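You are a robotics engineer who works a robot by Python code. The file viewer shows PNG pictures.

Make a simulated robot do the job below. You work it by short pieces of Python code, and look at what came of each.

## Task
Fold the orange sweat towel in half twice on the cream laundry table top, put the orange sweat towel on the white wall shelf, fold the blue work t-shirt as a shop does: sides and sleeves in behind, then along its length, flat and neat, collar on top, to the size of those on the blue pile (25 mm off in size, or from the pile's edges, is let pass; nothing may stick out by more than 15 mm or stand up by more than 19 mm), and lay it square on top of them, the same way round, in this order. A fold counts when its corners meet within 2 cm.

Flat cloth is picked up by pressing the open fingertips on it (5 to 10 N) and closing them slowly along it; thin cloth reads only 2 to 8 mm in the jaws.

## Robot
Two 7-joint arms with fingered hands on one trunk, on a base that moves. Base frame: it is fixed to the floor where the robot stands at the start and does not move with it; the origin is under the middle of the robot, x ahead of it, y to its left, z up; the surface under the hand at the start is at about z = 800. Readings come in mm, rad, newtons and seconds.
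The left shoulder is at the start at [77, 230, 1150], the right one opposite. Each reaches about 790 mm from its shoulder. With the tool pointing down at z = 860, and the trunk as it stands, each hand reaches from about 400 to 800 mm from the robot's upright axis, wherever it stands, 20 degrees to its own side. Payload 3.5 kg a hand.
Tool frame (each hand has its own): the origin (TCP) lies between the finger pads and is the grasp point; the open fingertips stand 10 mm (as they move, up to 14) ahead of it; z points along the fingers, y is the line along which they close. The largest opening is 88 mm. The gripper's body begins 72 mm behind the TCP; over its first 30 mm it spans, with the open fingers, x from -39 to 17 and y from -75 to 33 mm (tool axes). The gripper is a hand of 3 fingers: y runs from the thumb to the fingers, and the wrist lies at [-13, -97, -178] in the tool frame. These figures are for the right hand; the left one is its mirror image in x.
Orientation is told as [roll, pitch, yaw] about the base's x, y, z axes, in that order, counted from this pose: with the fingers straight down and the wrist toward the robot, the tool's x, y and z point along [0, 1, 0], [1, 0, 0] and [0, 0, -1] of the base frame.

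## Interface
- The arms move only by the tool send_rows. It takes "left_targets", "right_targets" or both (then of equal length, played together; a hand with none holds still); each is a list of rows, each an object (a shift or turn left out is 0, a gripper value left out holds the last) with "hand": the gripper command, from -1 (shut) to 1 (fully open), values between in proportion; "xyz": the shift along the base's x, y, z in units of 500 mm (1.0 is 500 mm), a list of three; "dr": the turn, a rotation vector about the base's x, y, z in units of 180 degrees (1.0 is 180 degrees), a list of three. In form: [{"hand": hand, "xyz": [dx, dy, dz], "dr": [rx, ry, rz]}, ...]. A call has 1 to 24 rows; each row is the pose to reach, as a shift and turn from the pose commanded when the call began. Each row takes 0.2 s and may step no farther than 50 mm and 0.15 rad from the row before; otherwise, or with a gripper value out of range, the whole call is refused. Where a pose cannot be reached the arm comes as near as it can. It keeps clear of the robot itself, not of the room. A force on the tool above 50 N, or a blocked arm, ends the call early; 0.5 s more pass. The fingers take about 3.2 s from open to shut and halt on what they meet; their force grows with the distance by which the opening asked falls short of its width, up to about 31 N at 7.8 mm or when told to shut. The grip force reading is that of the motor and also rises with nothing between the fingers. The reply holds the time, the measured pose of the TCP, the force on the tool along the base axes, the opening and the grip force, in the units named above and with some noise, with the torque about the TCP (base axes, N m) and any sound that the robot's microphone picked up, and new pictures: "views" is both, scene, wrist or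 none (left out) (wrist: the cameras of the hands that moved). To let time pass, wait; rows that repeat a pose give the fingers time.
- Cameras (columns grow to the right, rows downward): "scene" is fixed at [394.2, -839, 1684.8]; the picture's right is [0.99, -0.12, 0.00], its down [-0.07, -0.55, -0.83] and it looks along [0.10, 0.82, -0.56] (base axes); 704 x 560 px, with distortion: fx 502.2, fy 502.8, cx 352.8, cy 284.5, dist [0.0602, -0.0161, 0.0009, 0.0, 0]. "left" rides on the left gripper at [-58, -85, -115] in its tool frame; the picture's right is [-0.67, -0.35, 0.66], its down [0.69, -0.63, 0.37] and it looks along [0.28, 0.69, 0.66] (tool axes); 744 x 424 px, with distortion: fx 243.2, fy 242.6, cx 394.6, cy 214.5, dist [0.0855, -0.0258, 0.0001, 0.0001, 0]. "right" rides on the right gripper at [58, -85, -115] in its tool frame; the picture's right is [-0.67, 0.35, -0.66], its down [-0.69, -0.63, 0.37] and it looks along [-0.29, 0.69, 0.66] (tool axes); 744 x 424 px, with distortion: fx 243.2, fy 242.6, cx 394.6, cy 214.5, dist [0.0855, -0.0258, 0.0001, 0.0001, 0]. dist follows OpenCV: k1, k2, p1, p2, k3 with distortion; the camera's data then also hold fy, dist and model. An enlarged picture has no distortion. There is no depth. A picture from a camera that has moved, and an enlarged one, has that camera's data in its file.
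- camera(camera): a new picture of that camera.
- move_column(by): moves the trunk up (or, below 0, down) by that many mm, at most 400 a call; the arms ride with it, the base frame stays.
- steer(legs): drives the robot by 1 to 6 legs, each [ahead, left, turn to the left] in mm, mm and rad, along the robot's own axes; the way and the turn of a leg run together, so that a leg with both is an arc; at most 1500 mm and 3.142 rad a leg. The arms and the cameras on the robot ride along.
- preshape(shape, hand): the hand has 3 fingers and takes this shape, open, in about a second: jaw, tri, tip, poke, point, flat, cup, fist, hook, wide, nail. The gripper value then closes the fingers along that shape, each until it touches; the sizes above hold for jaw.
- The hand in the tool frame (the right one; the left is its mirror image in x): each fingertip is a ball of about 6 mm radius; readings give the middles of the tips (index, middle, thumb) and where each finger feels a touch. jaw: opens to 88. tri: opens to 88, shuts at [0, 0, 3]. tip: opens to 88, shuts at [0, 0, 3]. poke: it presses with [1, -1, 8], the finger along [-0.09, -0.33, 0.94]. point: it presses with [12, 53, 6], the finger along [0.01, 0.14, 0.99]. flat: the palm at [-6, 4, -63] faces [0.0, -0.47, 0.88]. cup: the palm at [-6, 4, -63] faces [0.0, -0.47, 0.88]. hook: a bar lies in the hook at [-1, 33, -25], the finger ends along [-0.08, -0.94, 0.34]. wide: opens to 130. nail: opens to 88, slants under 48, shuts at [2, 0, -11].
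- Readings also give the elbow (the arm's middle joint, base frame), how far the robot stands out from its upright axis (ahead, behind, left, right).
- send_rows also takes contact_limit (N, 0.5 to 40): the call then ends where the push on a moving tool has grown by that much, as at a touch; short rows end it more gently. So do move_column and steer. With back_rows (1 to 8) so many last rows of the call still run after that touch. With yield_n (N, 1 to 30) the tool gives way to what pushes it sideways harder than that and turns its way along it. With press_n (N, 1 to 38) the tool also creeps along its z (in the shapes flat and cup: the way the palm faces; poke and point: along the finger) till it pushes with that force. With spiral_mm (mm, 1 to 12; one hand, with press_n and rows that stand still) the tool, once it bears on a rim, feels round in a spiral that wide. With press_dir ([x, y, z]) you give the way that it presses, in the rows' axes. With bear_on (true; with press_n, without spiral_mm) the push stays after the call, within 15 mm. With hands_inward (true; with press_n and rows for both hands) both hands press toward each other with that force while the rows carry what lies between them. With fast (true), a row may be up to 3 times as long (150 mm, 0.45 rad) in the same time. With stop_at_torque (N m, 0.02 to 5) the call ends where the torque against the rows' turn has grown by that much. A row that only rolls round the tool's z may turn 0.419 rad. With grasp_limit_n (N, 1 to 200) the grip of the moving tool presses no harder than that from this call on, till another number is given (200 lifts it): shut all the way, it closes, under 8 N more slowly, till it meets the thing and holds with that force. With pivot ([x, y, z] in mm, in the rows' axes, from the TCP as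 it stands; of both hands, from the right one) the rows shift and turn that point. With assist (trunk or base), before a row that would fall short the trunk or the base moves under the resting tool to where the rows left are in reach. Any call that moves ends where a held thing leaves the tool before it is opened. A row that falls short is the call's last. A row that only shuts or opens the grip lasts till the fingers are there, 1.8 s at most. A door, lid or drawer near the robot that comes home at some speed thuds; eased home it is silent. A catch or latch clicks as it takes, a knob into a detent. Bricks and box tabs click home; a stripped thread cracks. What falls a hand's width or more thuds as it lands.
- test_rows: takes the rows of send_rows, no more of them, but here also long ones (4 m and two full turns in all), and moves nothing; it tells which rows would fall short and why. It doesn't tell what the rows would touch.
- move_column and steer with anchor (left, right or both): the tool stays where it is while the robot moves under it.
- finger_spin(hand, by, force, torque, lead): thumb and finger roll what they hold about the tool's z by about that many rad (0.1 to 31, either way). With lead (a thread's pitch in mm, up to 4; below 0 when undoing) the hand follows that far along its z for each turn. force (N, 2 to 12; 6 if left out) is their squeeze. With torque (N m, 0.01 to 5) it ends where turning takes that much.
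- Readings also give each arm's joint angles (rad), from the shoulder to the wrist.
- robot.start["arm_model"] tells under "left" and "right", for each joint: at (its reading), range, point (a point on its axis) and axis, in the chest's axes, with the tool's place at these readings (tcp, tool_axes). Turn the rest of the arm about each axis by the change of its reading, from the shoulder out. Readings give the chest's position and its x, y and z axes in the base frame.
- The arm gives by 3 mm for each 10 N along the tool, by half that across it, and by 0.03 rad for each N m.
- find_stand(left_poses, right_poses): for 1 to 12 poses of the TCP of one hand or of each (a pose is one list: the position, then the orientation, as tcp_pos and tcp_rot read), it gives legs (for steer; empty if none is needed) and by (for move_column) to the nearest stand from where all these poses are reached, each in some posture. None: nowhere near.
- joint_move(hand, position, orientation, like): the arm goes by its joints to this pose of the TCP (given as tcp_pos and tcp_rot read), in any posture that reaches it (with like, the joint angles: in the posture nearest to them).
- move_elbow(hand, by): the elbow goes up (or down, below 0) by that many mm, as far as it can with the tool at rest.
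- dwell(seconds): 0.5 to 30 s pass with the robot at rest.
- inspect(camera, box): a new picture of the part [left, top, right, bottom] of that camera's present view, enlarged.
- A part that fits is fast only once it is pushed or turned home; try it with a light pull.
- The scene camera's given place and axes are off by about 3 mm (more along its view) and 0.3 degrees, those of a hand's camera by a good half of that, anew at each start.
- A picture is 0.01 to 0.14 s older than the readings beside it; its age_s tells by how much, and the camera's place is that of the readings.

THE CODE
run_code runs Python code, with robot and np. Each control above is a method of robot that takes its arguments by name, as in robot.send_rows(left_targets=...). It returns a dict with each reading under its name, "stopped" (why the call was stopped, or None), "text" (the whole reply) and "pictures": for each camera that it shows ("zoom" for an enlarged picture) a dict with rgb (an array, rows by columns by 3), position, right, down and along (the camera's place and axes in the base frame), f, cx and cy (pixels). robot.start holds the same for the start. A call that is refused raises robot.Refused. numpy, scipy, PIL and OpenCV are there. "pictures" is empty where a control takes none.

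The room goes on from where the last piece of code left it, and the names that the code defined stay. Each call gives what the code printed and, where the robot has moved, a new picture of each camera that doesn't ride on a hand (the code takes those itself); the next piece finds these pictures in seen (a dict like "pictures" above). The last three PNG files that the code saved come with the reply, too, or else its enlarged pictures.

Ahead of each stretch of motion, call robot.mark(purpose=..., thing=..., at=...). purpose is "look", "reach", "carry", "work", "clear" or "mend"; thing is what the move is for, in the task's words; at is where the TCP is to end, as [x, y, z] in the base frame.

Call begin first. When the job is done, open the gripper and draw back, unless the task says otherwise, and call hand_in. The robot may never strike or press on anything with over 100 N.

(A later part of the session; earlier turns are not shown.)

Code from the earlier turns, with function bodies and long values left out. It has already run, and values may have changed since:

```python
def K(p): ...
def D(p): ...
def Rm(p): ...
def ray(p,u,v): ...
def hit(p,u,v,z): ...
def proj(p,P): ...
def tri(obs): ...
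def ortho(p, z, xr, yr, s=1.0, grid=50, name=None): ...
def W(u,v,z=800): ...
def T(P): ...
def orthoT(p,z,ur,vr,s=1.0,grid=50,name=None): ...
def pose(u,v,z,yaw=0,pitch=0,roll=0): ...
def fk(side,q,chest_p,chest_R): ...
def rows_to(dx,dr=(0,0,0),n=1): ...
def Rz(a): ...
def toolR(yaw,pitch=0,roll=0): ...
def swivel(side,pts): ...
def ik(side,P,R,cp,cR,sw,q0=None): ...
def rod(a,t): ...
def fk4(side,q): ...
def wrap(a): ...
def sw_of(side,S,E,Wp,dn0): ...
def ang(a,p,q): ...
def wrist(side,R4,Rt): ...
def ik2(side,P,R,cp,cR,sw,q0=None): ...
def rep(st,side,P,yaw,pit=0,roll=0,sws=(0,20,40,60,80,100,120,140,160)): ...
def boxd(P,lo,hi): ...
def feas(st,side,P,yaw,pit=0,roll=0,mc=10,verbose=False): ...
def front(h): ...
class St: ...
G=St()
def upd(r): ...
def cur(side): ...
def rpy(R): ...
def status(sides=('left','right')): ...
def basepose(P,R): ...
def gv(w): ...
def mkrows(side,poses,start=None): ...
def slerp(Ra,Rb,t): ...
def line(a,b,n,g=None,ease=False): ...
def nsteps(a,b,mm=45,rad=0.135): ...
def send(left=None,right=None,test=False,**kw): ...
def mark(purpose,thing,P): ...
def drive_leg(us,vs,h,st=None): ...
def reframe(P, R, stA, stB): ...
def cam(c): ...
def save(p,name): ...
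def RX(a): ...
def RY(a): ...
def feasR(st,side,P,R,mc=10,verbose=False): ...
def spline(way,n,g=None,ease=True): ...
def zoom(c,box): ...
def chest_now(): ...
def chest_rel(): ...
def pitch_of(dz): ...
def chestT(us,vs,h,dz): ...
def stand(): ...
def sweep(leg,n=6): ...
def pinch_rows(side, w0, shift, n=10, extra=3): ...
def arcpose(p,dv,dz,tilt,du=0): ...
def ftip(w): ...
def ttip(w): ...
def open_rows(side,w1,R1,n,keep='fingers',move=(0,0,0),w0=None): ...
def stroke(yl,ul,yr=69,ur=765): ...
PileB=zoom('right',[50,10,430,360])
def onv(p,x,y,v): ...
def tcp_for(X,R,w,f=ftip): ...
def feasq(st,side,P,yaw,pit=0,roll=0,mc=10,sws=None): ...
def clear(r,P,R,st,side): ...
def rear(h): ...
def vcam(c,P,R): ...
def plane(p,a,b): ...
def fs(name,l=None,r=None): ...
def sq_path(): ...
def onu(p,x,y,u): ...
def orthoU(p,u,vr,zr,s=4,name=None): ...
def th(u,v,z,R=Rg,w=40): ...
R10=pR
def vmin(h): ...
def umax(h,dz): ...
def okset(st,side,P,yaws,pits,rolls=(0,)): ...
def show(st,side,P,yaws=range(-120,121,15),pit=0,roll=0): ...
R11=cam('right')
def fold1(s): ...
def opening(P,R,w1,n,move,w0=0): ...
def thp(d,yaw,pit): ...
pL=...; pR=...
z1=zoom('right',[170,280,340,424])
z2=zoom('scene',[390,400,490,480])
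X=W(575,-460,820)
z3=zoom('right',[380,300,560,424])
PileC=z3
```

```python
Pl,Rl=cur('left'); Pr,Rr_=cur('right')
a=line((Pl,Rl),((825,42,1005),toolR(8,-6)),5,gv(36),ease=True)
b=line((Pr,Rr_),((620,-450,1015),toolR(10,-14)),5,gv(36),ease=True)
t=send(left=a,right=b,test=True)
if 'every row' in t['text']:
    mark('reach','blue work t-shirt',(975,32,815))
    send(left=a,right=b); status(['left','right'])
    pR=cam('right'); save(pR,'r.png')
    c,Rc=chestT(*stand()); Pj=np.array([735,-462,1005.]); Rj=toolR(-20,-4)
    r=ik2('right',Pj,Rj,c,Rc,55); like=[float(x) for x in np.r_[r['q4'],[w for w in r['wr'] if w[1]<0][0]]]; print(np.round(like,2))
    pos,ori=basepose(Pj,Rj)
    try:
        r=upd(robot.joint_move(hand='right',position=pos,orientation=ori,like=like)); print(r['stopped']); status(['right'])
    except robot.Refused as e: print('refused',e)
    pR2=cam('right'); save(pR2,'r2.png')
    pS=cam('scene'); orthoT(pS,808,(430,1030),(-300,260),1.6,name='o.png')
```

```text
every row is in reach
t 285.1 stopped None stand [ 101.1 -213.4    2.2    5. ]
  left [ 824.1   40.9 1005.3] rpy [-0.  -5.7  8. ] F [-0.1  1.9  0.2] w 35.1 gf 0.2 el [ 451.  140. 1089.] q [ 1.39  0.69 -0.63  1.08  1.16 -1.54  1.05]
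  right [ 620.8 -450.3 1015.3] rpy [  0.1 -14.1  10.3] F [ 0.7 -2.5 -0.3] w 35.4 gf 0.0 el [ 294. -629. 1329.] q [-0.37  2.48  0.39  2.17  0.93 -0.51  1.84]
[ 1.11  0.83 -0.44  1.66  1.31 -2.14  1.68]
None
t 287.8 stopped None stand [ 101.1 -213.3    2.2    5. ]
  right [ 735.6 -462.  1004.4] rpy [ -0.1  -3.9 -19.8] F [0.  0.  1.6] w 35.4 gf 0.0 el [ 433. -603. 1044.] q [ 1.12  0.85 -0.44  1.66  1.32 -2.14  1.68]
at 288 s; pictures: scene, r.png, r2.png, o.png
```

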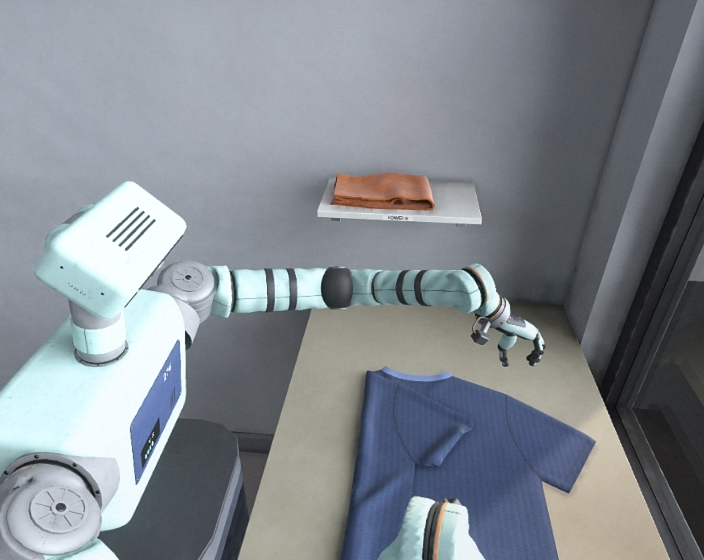

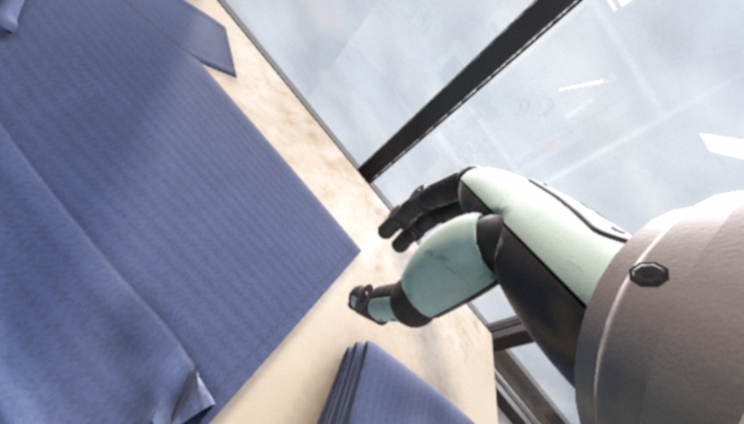

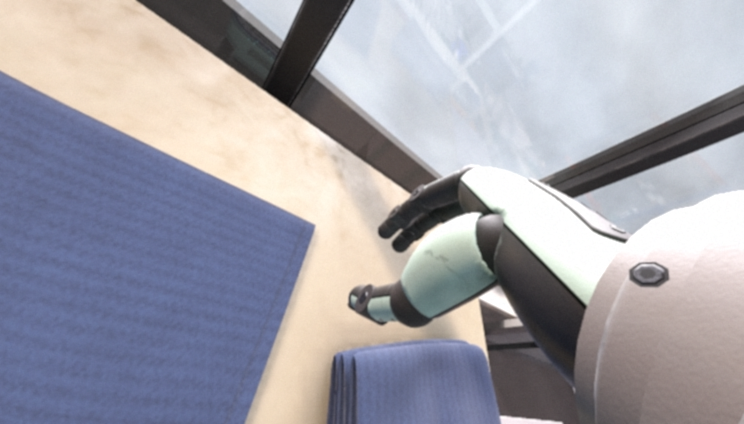

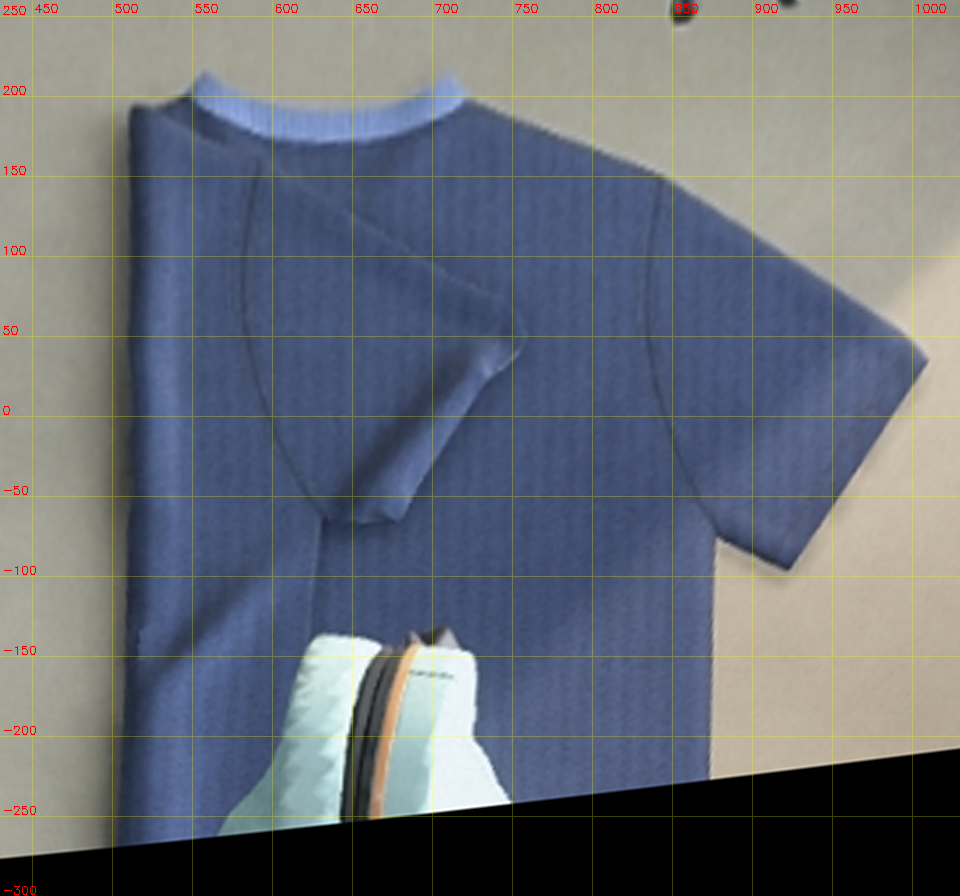

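```python
Rk=pR
r=upd(robot.move_column(by=-122)); print(r['stopped']); status(['left','right'])
st=stand(); leg=drive_leg(200,st[1]+2,st[2])
r=upd(robot.steer(legs=[leg])); print(r['stopped']); status(['left','right'])
pR=cam('right'); pL=cam('left'); save(pL,'l.png')
orthoT(pR,803,(760,940),(-560,-400),4,name='o.png')
orthoT(pL,803,(880,1080),(-80,120),4,name='o2.png')
```

```text
None
t 289.9 stopped None stand [ 101.1 -213.4    2.2 -117. ]
  left [822.8  41.2 886.5] rpy [ 0.  -6.2  7.9] F [1.6 0.9 0.3] w 35.1 gf 0.1 el [493. 155. 899.] q [ 1.4   0.73 -0.32  1.46  1.18 -1.95  1.22]
  right [ 733.4 -462.9  885.5] rpy [  0.   -4.2 -19.9] F [ 0.9 -1.7 -0.3] w 35.4 gf 0.1 el [ 462. -655.  961.] q [ 1.37  1.2  -0.61  1.93  1.6  -2.13  1.94]
None
t 291.7 stopped None stand [ 200.3 -210.3    2.2 -118. ]
  left [924.   43.3 883.9] rpy [ 0.  -6.   7.9] F [ 1.8  0.9 -0.3] w 35.1 gf 0.1 el [592. 157. 899.] q [ 1.4   0.72 -0.32  1.45  1.18 -1.94  1.21]
  right [ 834.3 -461.   883.7] rpy [ -0.1  -4.  -19.9] F [ 0.6 -1.   2.2] w 35.4 gf 0.0 el [ 562. -653.  960.] q [ 1.37  1.2  -0.61  1.93  1.6  -2.13  1.94]
at 292 s; pictures: scene, l.png, o.png, o2.png
```

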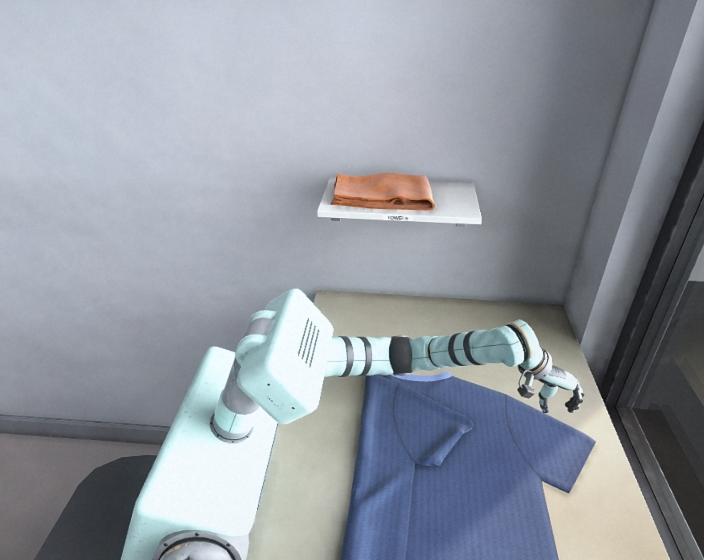

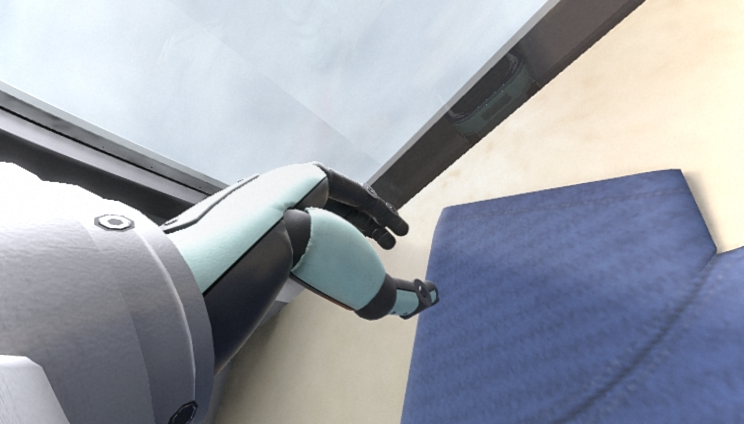

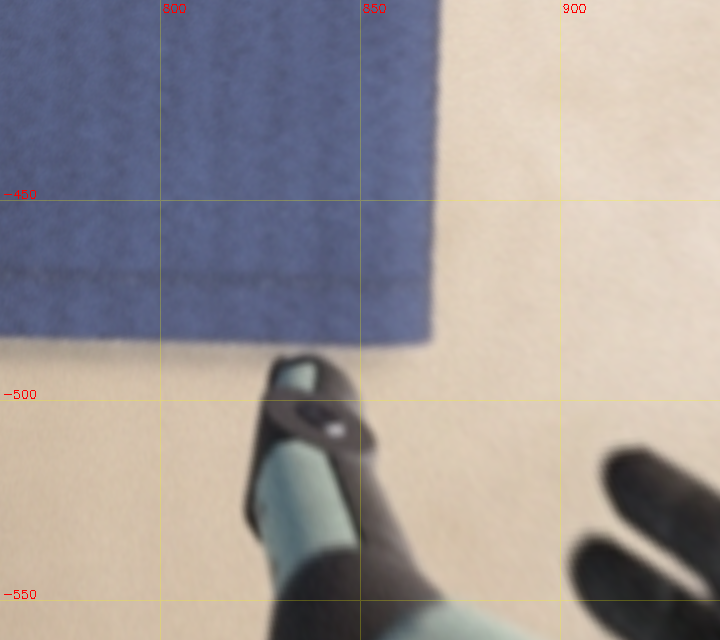

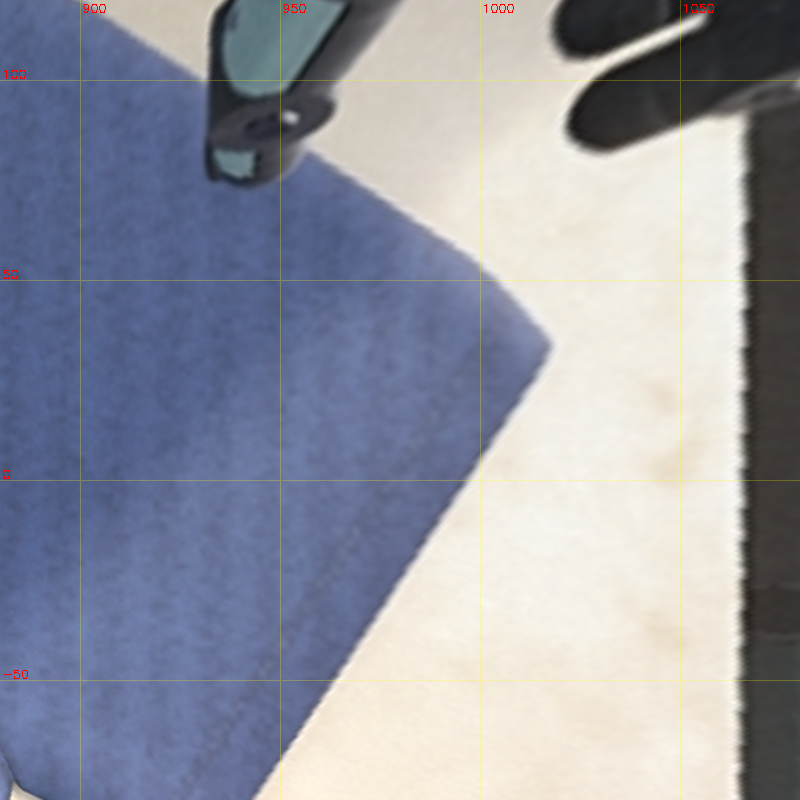

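```python
Pl,Rl=cur('left'); Pr,Rr_=cur('right')
RL2=toolR(5,-2.5); RR2=toolR(-25,-2.5)
PL2=np.array([976,31,814.5]); PR2=np.array([836.5,-464,814.5])
a=spline([(Pl,Rl),(PL2+np.array([-8,2,22]),RL2),(PL2,RL2)],6,gv(35)); b=spline([(Pr,Rr_),(PR2+np.array([0,0,22]),RR2),(PR2,RR2)],6,gv(35))
t=send(left=a,right=b,test=True)
if 'every row' in t['text']:
    mark('reach','blue work t-shirt',PL2)
    send(left=a,right=b); status(['left','right'])
    Pl,Rl=cur('left'); Pr,Rr_=cur('right')
    a=[(Pl,Rl,gv(35))]*3+pinch_rows('left',35,-15,n=9,extra=3); b=[(Pr,Rr_,gv(35))]*3+pinch_rows('right',35,-15,n=9,extra=3)
    send(left=a,right=b,press_n=5.5,grasp_limit_n=14); status(['left','right'])
    print(G.last['left_fingertips'],G.last['right_fingertips'])
    z1=zoom('right',[300,170,480,330]); save(z1,'z1.png')
    z2=zoom('left',[320,170,500,330]); save(z2,'z2.png')
    z3=zoom('scene',[545,405,615,465]); save(z3,'z3.png')
```

```text
every row is in reach
t 293.3 stopped None stand [ 200.2 -210.3    2.2 -118. ]
  left [976.5  30.9 814.4] rpy [ 0.1 -2.3  5.1] F [0.6 0.  2.5] w 35.1 gf 0.0 el [608. 119. 900.] q [ 1.46  0.61 -0.4   1.07  1.03 -1.61  0.94]
  right [ 836.8 -464.2  814.1] rpy [  0.2  -2.5 -25. ] F [ 1.1 -3.4  1.4] w 35.4 gf 0.1 el [ 557. -651.  928.] q [ 1.26  1.15 -0.67  1.92  1.44 -2.05  2.01]
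t 296.5 stopped None stand [ 200.2 -210.3    2.2 -118. ]
  left [961.2  30.8 810.4] rpy [-0.  -2.5  5.2] F [3.6 0.2 5.8] w 3.6 gf 14.0 el [600. 129. 887.] q [ 1.41  0.63 -0.39  1.18  1.04 -1.66  0.99]
  right [ 823.6 -458.2  810.3] rpy [  0.3  -2.8 -25. ] F [ 1.  -6.3  7. ] w 8.1 gf 13.5 el [ 554. -654.  927.] q [ 1.24  1.16 -0.69  1.97  1.45 -2.07  2.07]
[[-5.8, 4.9, 1.5], [9.8, 3.9, 1.2], [-0.5, 0.2, -1.2]] [[4.9, 9.4, 3.1], [-8.9, 7.4, 1.5], [1.1, -3.1, 0.3]]
at 297 s; pictures: scene, z1.png, z2.png, z3.png
```

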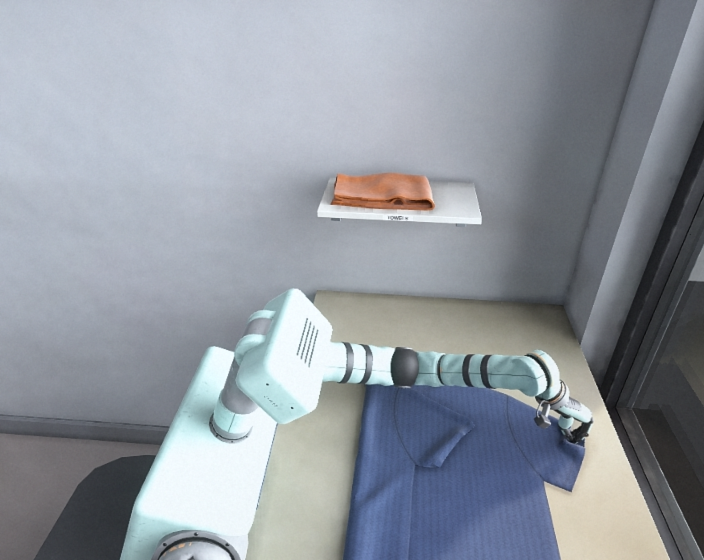

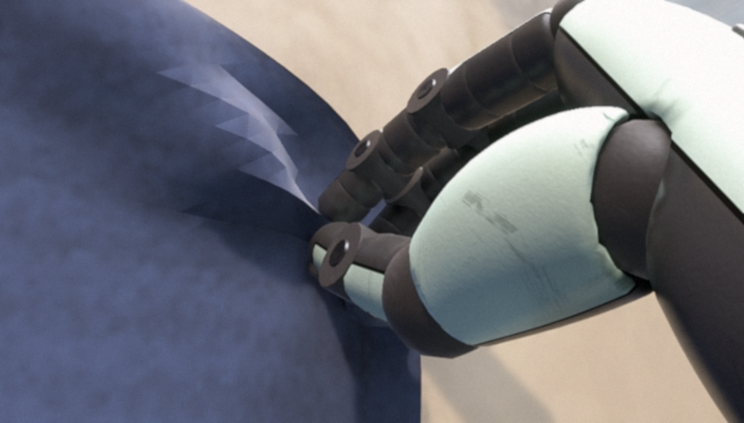

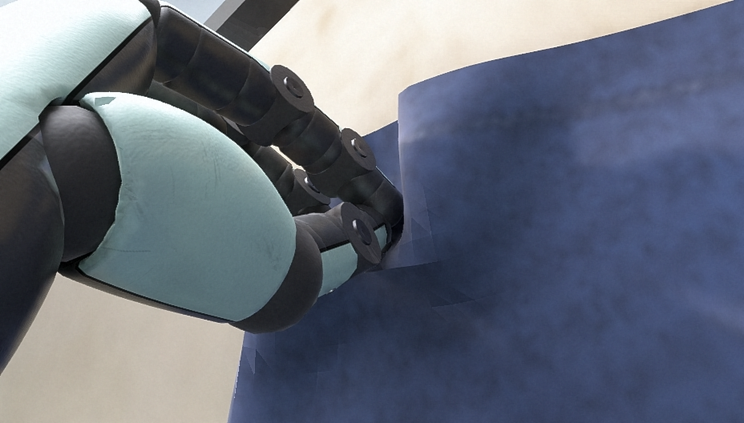

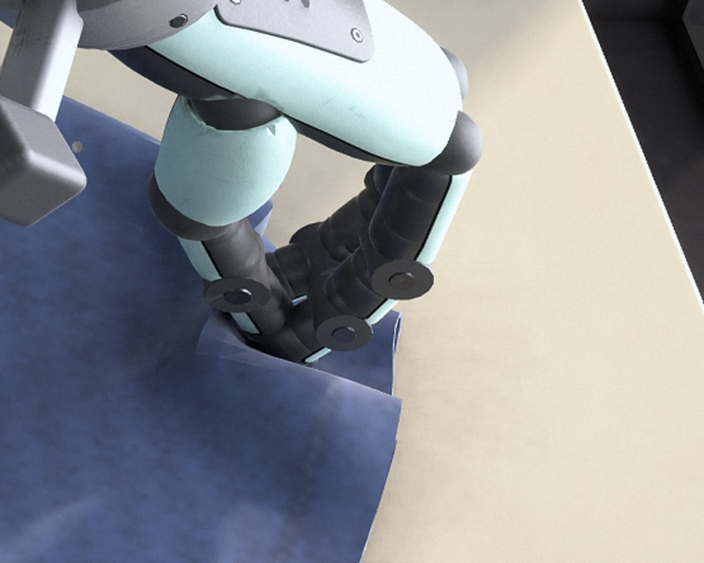

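```python
Pl,Rl=cur('left'); Pr,Rr_=cur('right')
mark('work','blue work t-shirt',(630,38,835))
a=line((Pl,Rl),(Pl+np.array([-14,0,32]),RL2),3,-1); b=line((Pr,Rr_),(Pr+np.array([-5,0,18]),RR2),3,-1)
send(left=a,right=b); status(['left','right'])
print(G.last['left_fingertips'],G.last['right_fingertips'])
z1=zoom('right',[300,170,480,330]); save(z1,'z1.png')
z2=zoom('left',[320,170,500,330]); save(z2,'z2.png')
z3=zoom('scene',[535,395,615,475]); save(z3,'z3.png')
```

```text
STOPPED stopped in row 3 (left hand): the held thing left the tool; the commanded pose is now the measured one
t 297.6 stopped stopped in row 3 (left hand): the held thing left the tool; the commanded pose is now the measured one stand [ 200.2 -210.4    2.2 -118. ]
  left [947.4  30.3 841. ] rpy [ 0.1 -2.4  5.1] F [1.6 1.4 0.8] w 0.0 gf 5.4 el [600. 136. 894.] q [ 1.42  0.65 -0.36  1.27  1.11 -1.79  1.06]
  right [ 818.2 -457.7  825.9] rpy [  0.   -2.3 -25. ] F [-0.6 -2.2  0.1] w 5.7 gf 14.6 el [ 555. -656.  938.] q [ 1.28  1.18 -0.68  1.99  1.53 -2.12  2.1 ]
[[-6.2, 4.8, 4.0], [9.0, 2.6, 2.5], [-1.0, -3.3, 2.0]] [[4.6, 8.5, 3.0], [-10.3, 5.5, 2.2], [1.1, -3.1, 0.3]]
at 298 s; pictures: scene, z1.png, z2.png, z3.png
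```

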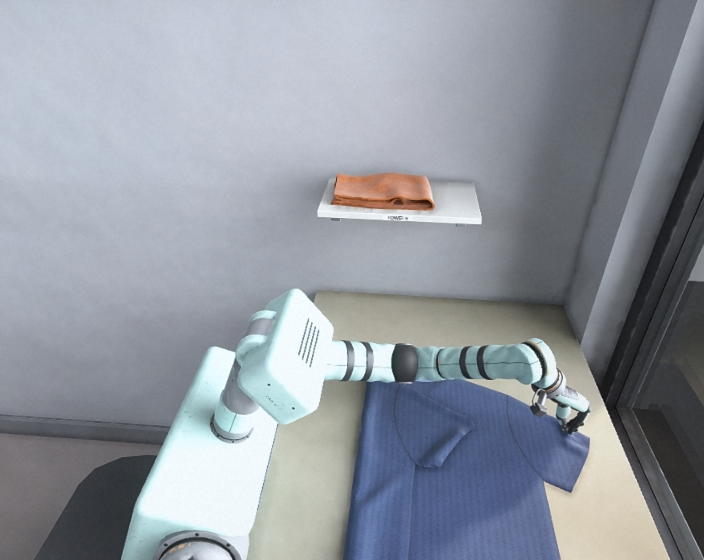

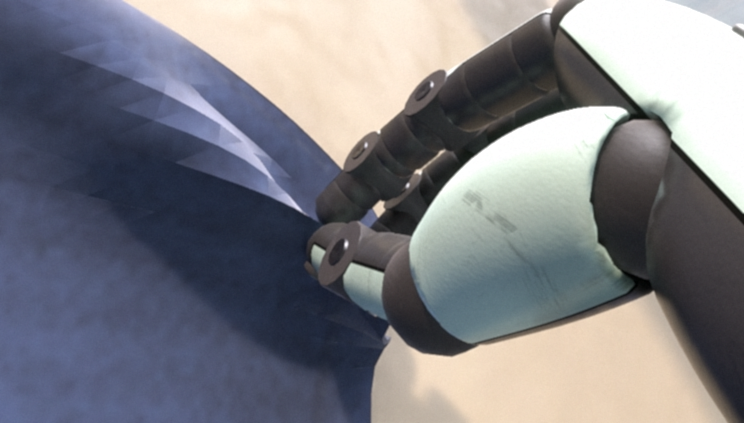

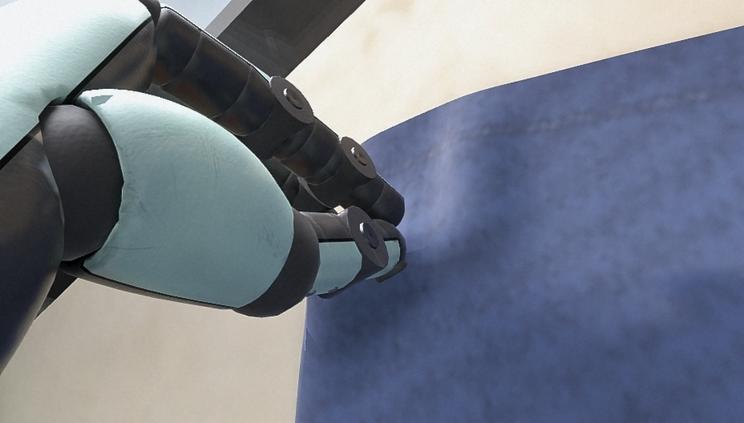

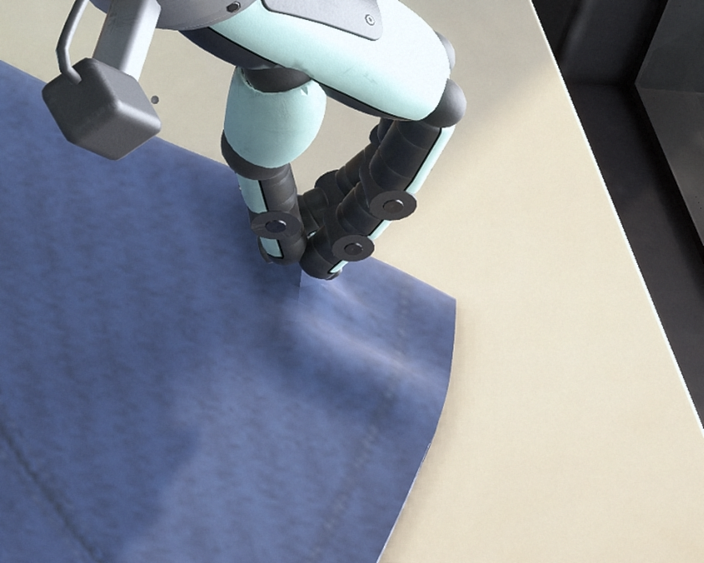

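```python
pL=cam('left'); orthoT(z3,804,(880,1060),(-100,120),4,name='o.png'); orthoT(pL,804,(880,1060),(-100,120),4,name='o2.png')
```

```text
at 298 s; pictures: o.png, o2.png
```

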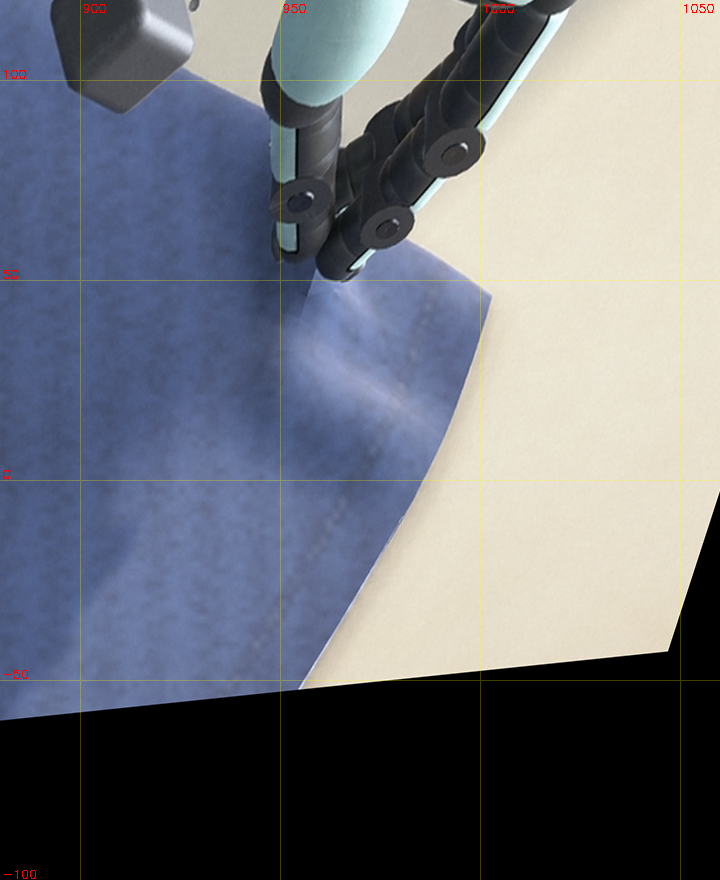

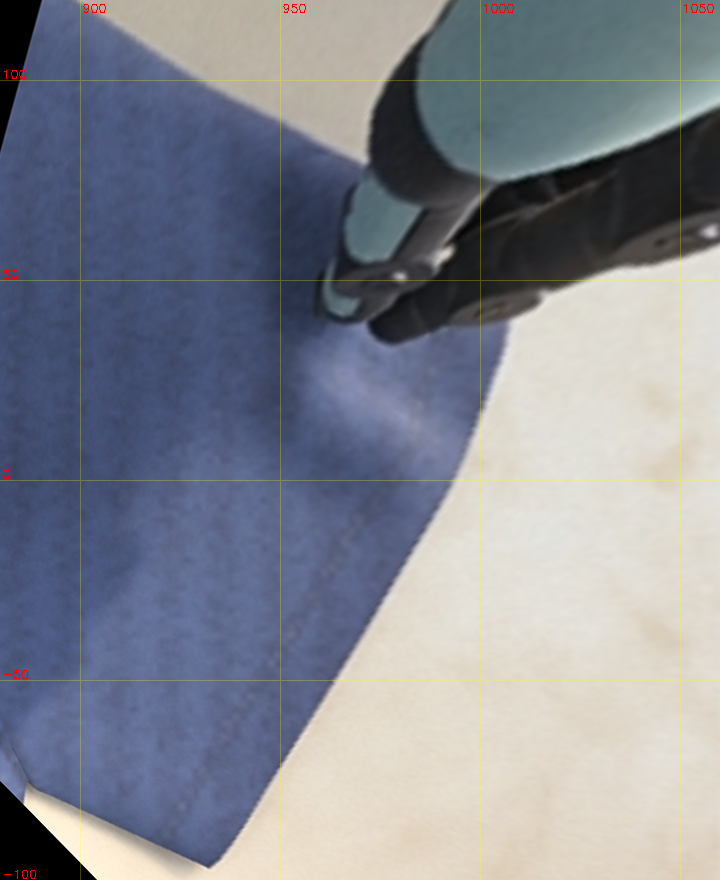

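```python
z2=zoom('left',[385,215,450,285]); save(z2,'z2.png')
z3=zoom('scene',[555,415,595,450]); save(z3,'z3.png')
pR=cam('right'); X=W(947,30,835); uv=proj(pR,np.array([X]))[0]; print(uv)
save(pR,'r.png')
```

```text
[-10000. -10000.]
at 298 s; pictures: z2.png, z3.png, r.png
```

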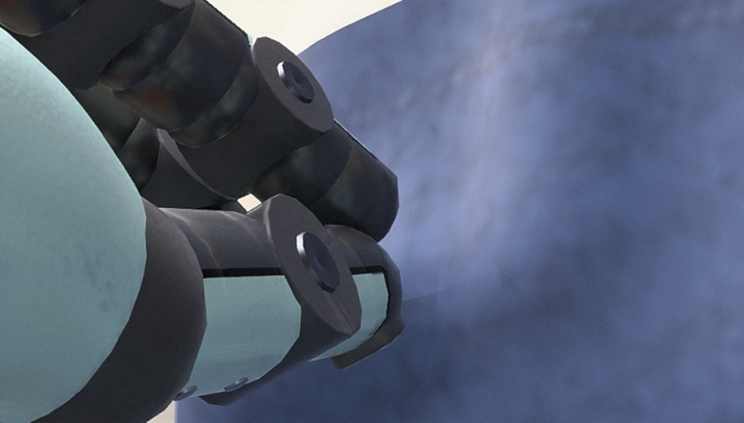

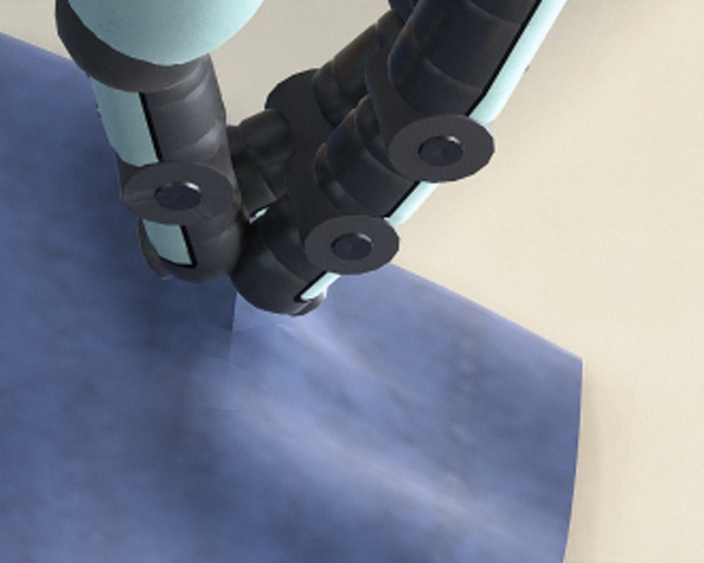

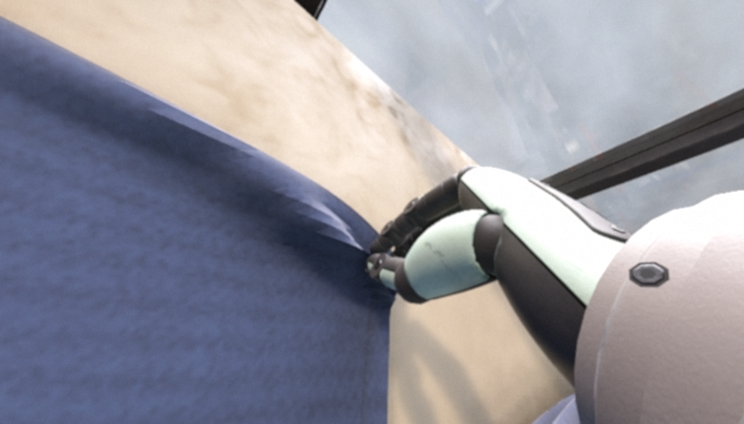

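```python
Pl,Rl=cur('left')
PL2=np.array([969,32,814.5])
a=[(Pl+np.array([3,0,0]),RL2,gv(10)),(Pl+np.array([7,0,0]),RL2,gv(20)),(Pl+np.array([11,0,-1]),RL2,gv(30)),(Pl+np.array([15,1,-2]),RL2,gv(40)),(Pl+np.array([18,1,-3]),RL2,gv(48)),(Pl+np.array([20,1,-4]),RL2,gv(48)),(PL2+np.array([0,0,20]),RL2,gv(48)),(PL2+np.array([0,0,16]),RL2,gv(48)),(PL2+np.array([0,0,12]),RL2,gv(48))]
mark('mend','blue work t-shirt',PL2)
send(left=a,grasp_limit_n=200); status(['left'])
pL=cam('left'); orthoT(pL,804,(880,1060),(-100,120),4,name='o2.png')
z3=zoom('scene',[535,395,615,475]); save(z3,'z3.png')
```

```text
t 300.0 stopped None stand [ 200.2 -210.3    2.2 -118. ]
  left [969.2  31.6 826.3] rpy [ 0.1 -2.4  5.1] F [ 0.4 -0.1  1.3] w 46.8 gf 0.1 el [607. 124. 900.] q [ 1.46  0.62 -0.38  1.12  1.05 -1.67  0.97]
at 300 s; pictures: scene, o2.png, z3.png
```

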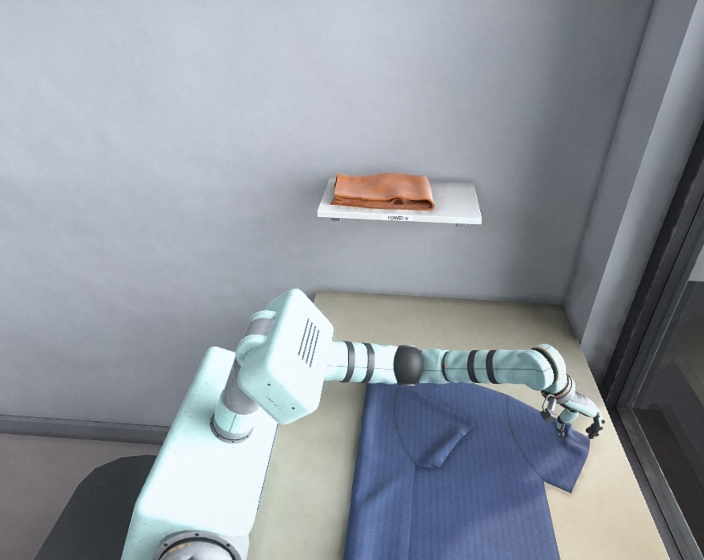

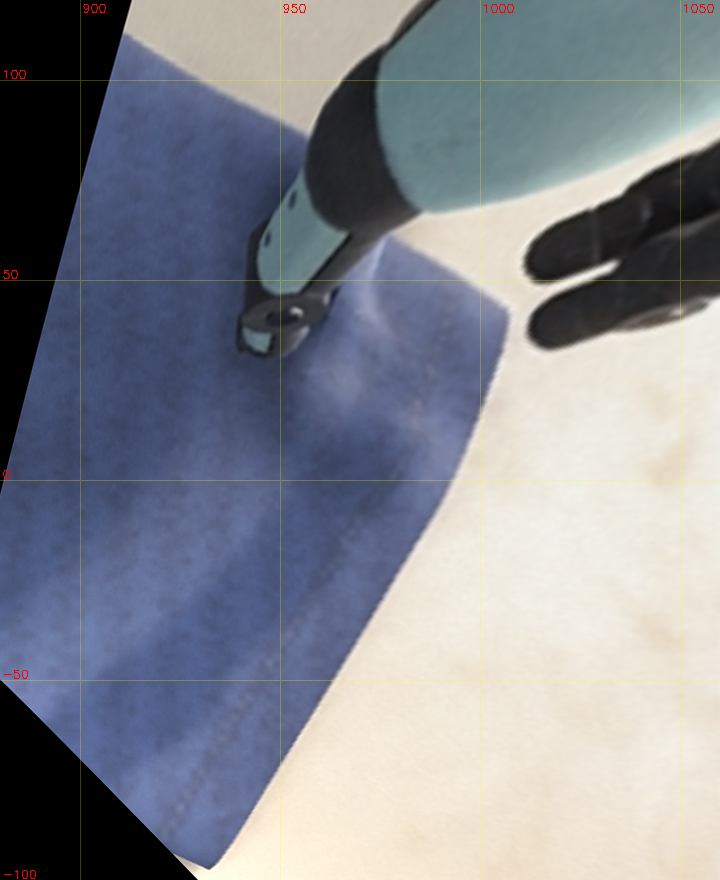

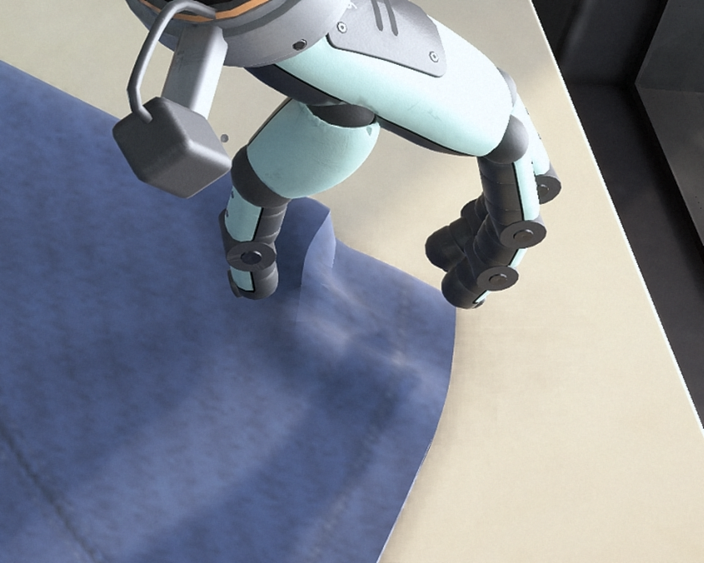

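```python
Pl,Rl=cur('left'); PL2=np.array([964,37,813.5])
send(left=line((Pl,Rl),(PL2,RL2),2,gv(48)))
Pl,Rl=cur('left')
a=[(Pl,Rl,gv(48))]*2+pinch_rows('left',48,-17,n=11,extra=3)
send(left=a,press_n=7); status(['left']); print(G.last['left_fingertips'])
Pl,Rl=cur('left')
mark('work','blue work t-shirt',(630,38,835))
send(left=line((Pl,Rl),(Pl+np.array([-14,0,32]),RL2),3,-1)); status(['left','right']); print(G.last['left_fingertips'])
z2=zoom('left',[320,170,500,330]); save(z2,'z2.png')
z3=zoom('scene',[535,395,615,475]); save(z3,'z3.png')
```

```text
t 304.1 stopped None stand [ 200.2 -210.3    2.2 -118. ]
  left [947.   35.4 809.9] rpy [ 0.  -2.8  5. ] F [1.2 2.3 7.9] w 8.1 gf 30.6 el [591. 142. 877.] q [ 1.35  0.65 -0.36  1.28  1.06 -1.7   1.03]
[[-5.7, 11.1, 1.6], [11.0, 5.8, 0.9], [-1.8, -1.1, -0.9]]
t 305.1 stopped None stand [ 200.2 -210.4    2.2 -118. ]
  left [932.7  35.8 839. ] rpy [ 0.  -2.6  5.1] F [0.2 2.3 0.8] w 7.8 gf 30.9 el [591. 148. 884.] q [ 1.36  0.68 -0.33  1.36  1.14 -1.84  1.1 ]
  right [ 818.5 -458.   826.2] rpy [  0.   -2.3 -25. ] F [ 0.2 -2.5  1. ] w 3.6 gf 14.1 el [ 555. -656.  939.] q [ 1.28  1.18 -0.68  1.99  1.53 -2.12  2.1 ]
[[-5.7, 11.1, 1.6], [11.0, 5.8, 0.9], [-1.8, -1.1, -0.9]]
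at 305 s; pictures: scene, z2.png, z3.png
```

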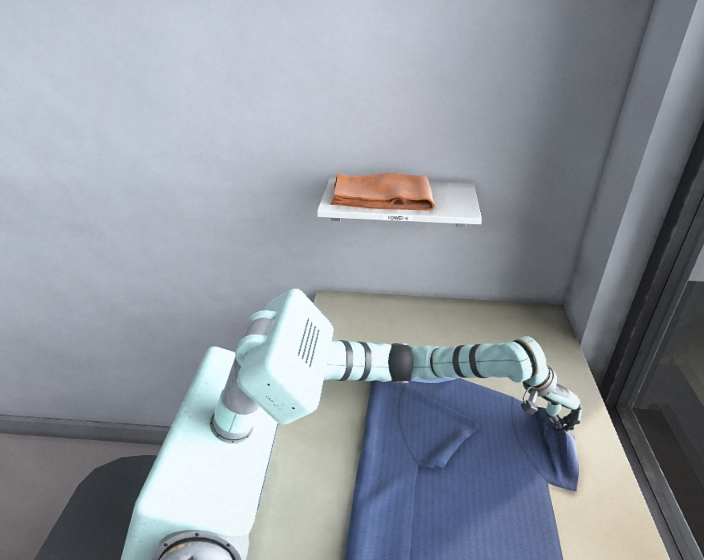

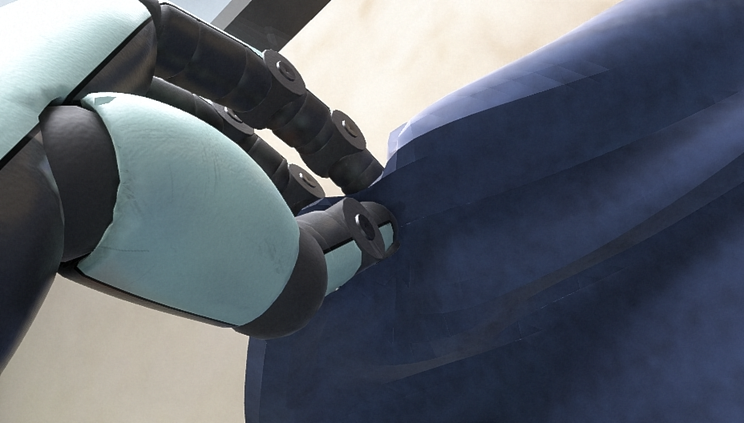

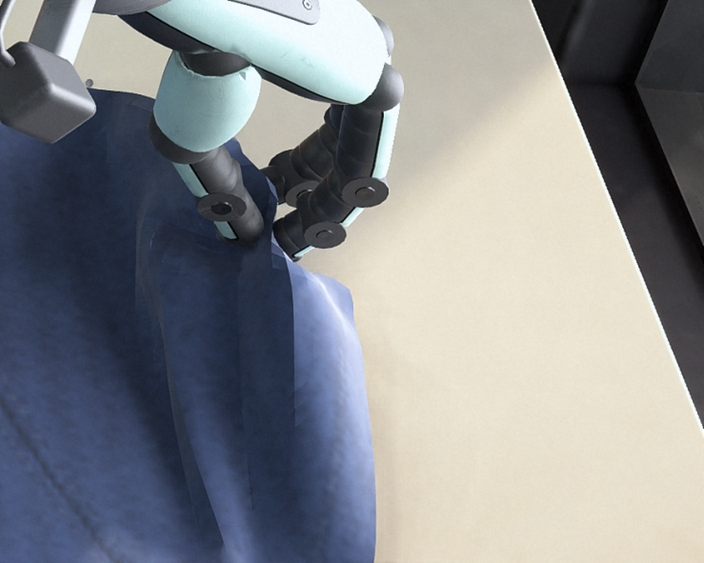

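```python
pS=cam('scene'); orthoT(pS,806,(430,1030),(-300,260),1.6,name='o.png')
z1=zoom('right',[300,170,480,330]); save(z1,'z1.png'); print(G.last['right_fingertips'])
for us in (200,150,110):
    st=(us,-210,2.2,-118)
    print(us,'Lend',[(p,show(st,'left',(665,42,835),range(-60,31,15),pit=p)) for p in (0,-20)],'Rend',[(p,show(st,'right',(745,-456,828),range(-45,31,15),pit=p)) for p in (0,-20)])
```

```text
[[5.5, 5.3, 1.6], [-9.5, 5.6, 2.7], [1.6, -1.6, 0.3]]
200 Lend [(0, [-60, -45, -30]), (-20, [-60, -45])] Rend [(0, [-45, -30, -15, 0, 15, 30]), (-20, [-30, 15, 30])]
150 Lend [(0, [-60, -45, -30, -15, 0, 15, 30]), (-20, [-60, -45, -30])] Rend [(0, [-45, -30, -15, 0, 15, 30]), (-20, [-30, -15, 0, 15, 30])]
110 Lend [(0, [-60, -45, -30, -15, 0, 15, 30]), (-20, [-60, -45, -30, -15, 0, 15, 30])] Rend [(0, [-45, -30, -15, 0, 15, 30]), (-20, [-45, -30, -15, 0, 15, 30])]
at 310 s; pictures: o.png, z1.png
```

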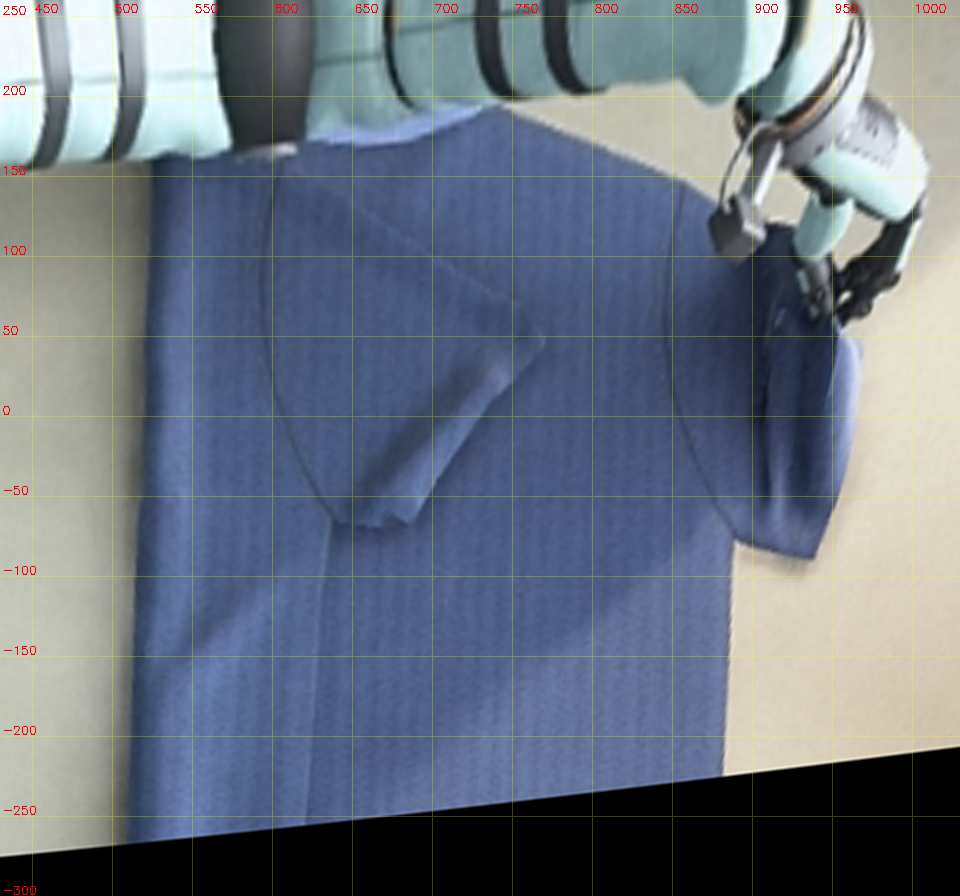

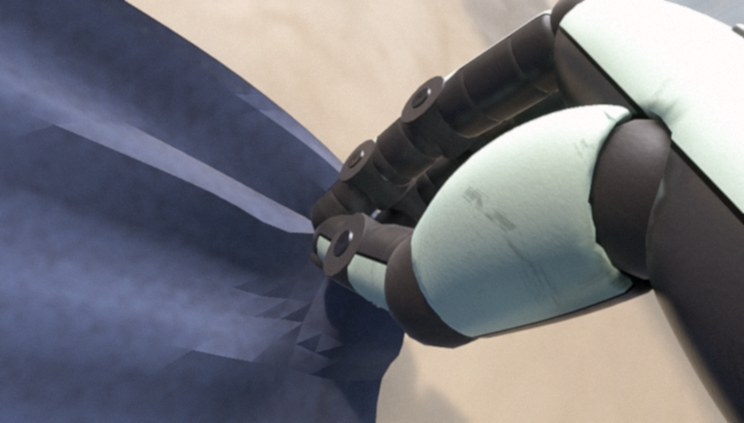

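```python
Pl,Rl=cur('left'); Pr,Rr_=cur('right')
PlA=np.array([815,40,938.]); PrA=np.array([798,-457,845.])
rl=spline([(Pl,Rl),((875,38,900),toolR(2,-2)),(PlA,toolR(-3,-4))],8,-1)
rr=[(Pr+(PrA-Pr)*np.array([t,t,np.sin(t*np.pi/2)]),toolR(-25+3*t,-2.5-5*t),-1) for t in [(p[0][0]-Pl[0])/(PlA[0]-Pl[0]) for p in rl]]
t=send(left=rl,right=rr,test=True)
if 'every row' in t['text']:
    mark('work','blue work t-shirt',(666,44,830))
    send(left=rl,right=rr,grasp_limit_n=200); status(['left','right'])
    if not G.r['stopped']:
        st=stand(); r=upd(robot.steer(legs=[drive_leg(st[0]-36,st[1]+1,st[2])])); print(r['stopped'])
        Pl,Rl=cur('left'); Pr,Rr_=cur('right')
        rl=spline([(Pl,Rl),((725,43,905),toolR(-12,-8)),((682,44,852),toolR(-20,-10))],8,-1)
        rr=line((Pr,Rr_),((757,-455,834),toolR(-20,-18)),8,-1)
        t=send(left=rl,right=rr,test=True)
        if 'every row' in t['text']: send(left=rl,right=rr)
        status(['left','right'])
    pS=cam('scene'); orthoT(pS,810,(430,930),(-300,260),1.6,name='o.png')
    pR=cam('right'); save(pR,'r.png'); pL=cam('left'); save(pL,'l.png')
```

```text
every row is in reach
t 315.6 stopped None stand [ 200.2 -210.3    2.2 -118. ]
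  left [815.5  39.7 938.4] rpy [-0.3 -3.8 -3.2] F [0.5 0.4 1.4] w 4.8 gf 31.3 el [561. 214. 916.] q [ 1.33  0.93 -0.22  1.87  1.72 -2.28  1.45]
  right [ 798.  -456.2  844.6] rpy [  0.2  -7.3 -22. ] F [-0.1 -1.8 -0.5] w 1.2 gf 30.6 el [ 542. -669.  948.] q [ 1.26  1.25 -0.66  2.14  1.51 -2.12  2.13]
None
every row is in reach
STOPPED stopped in row 6 (left hand): the arm was blocked (forearm on something outside); the commanded pose is now the measured one
t 318.7 stopped stopped in row 6 (left hand): the arm was blocked (forearm on something outside); the commanded pose is now the measured one stand [ 164.9 -210.5    2.  -118. ]
  left [722.   43.  905.1] rpy [  0.1  -8.4 -12. ] F [ 1.7 -1.   0.5] w 3.3 gf 31.0 el [478. 242. 866.] q [ 1.05  0.95 -0.04  2.16  1.7  -2.17  1.32]
  right [ 758.6 -455.   838.7] rpy [  0.4 -12.5 -21.1] F [-0.8 -0.9  0.8] w 1.2 gf 30.4 el [ 499. -673.  940.] q [ 1.21  1.26 -0.66  2.21  1.37 -2.1   2.15]
at 320 s; pictures: scene, o.png, r.png, l.png
```

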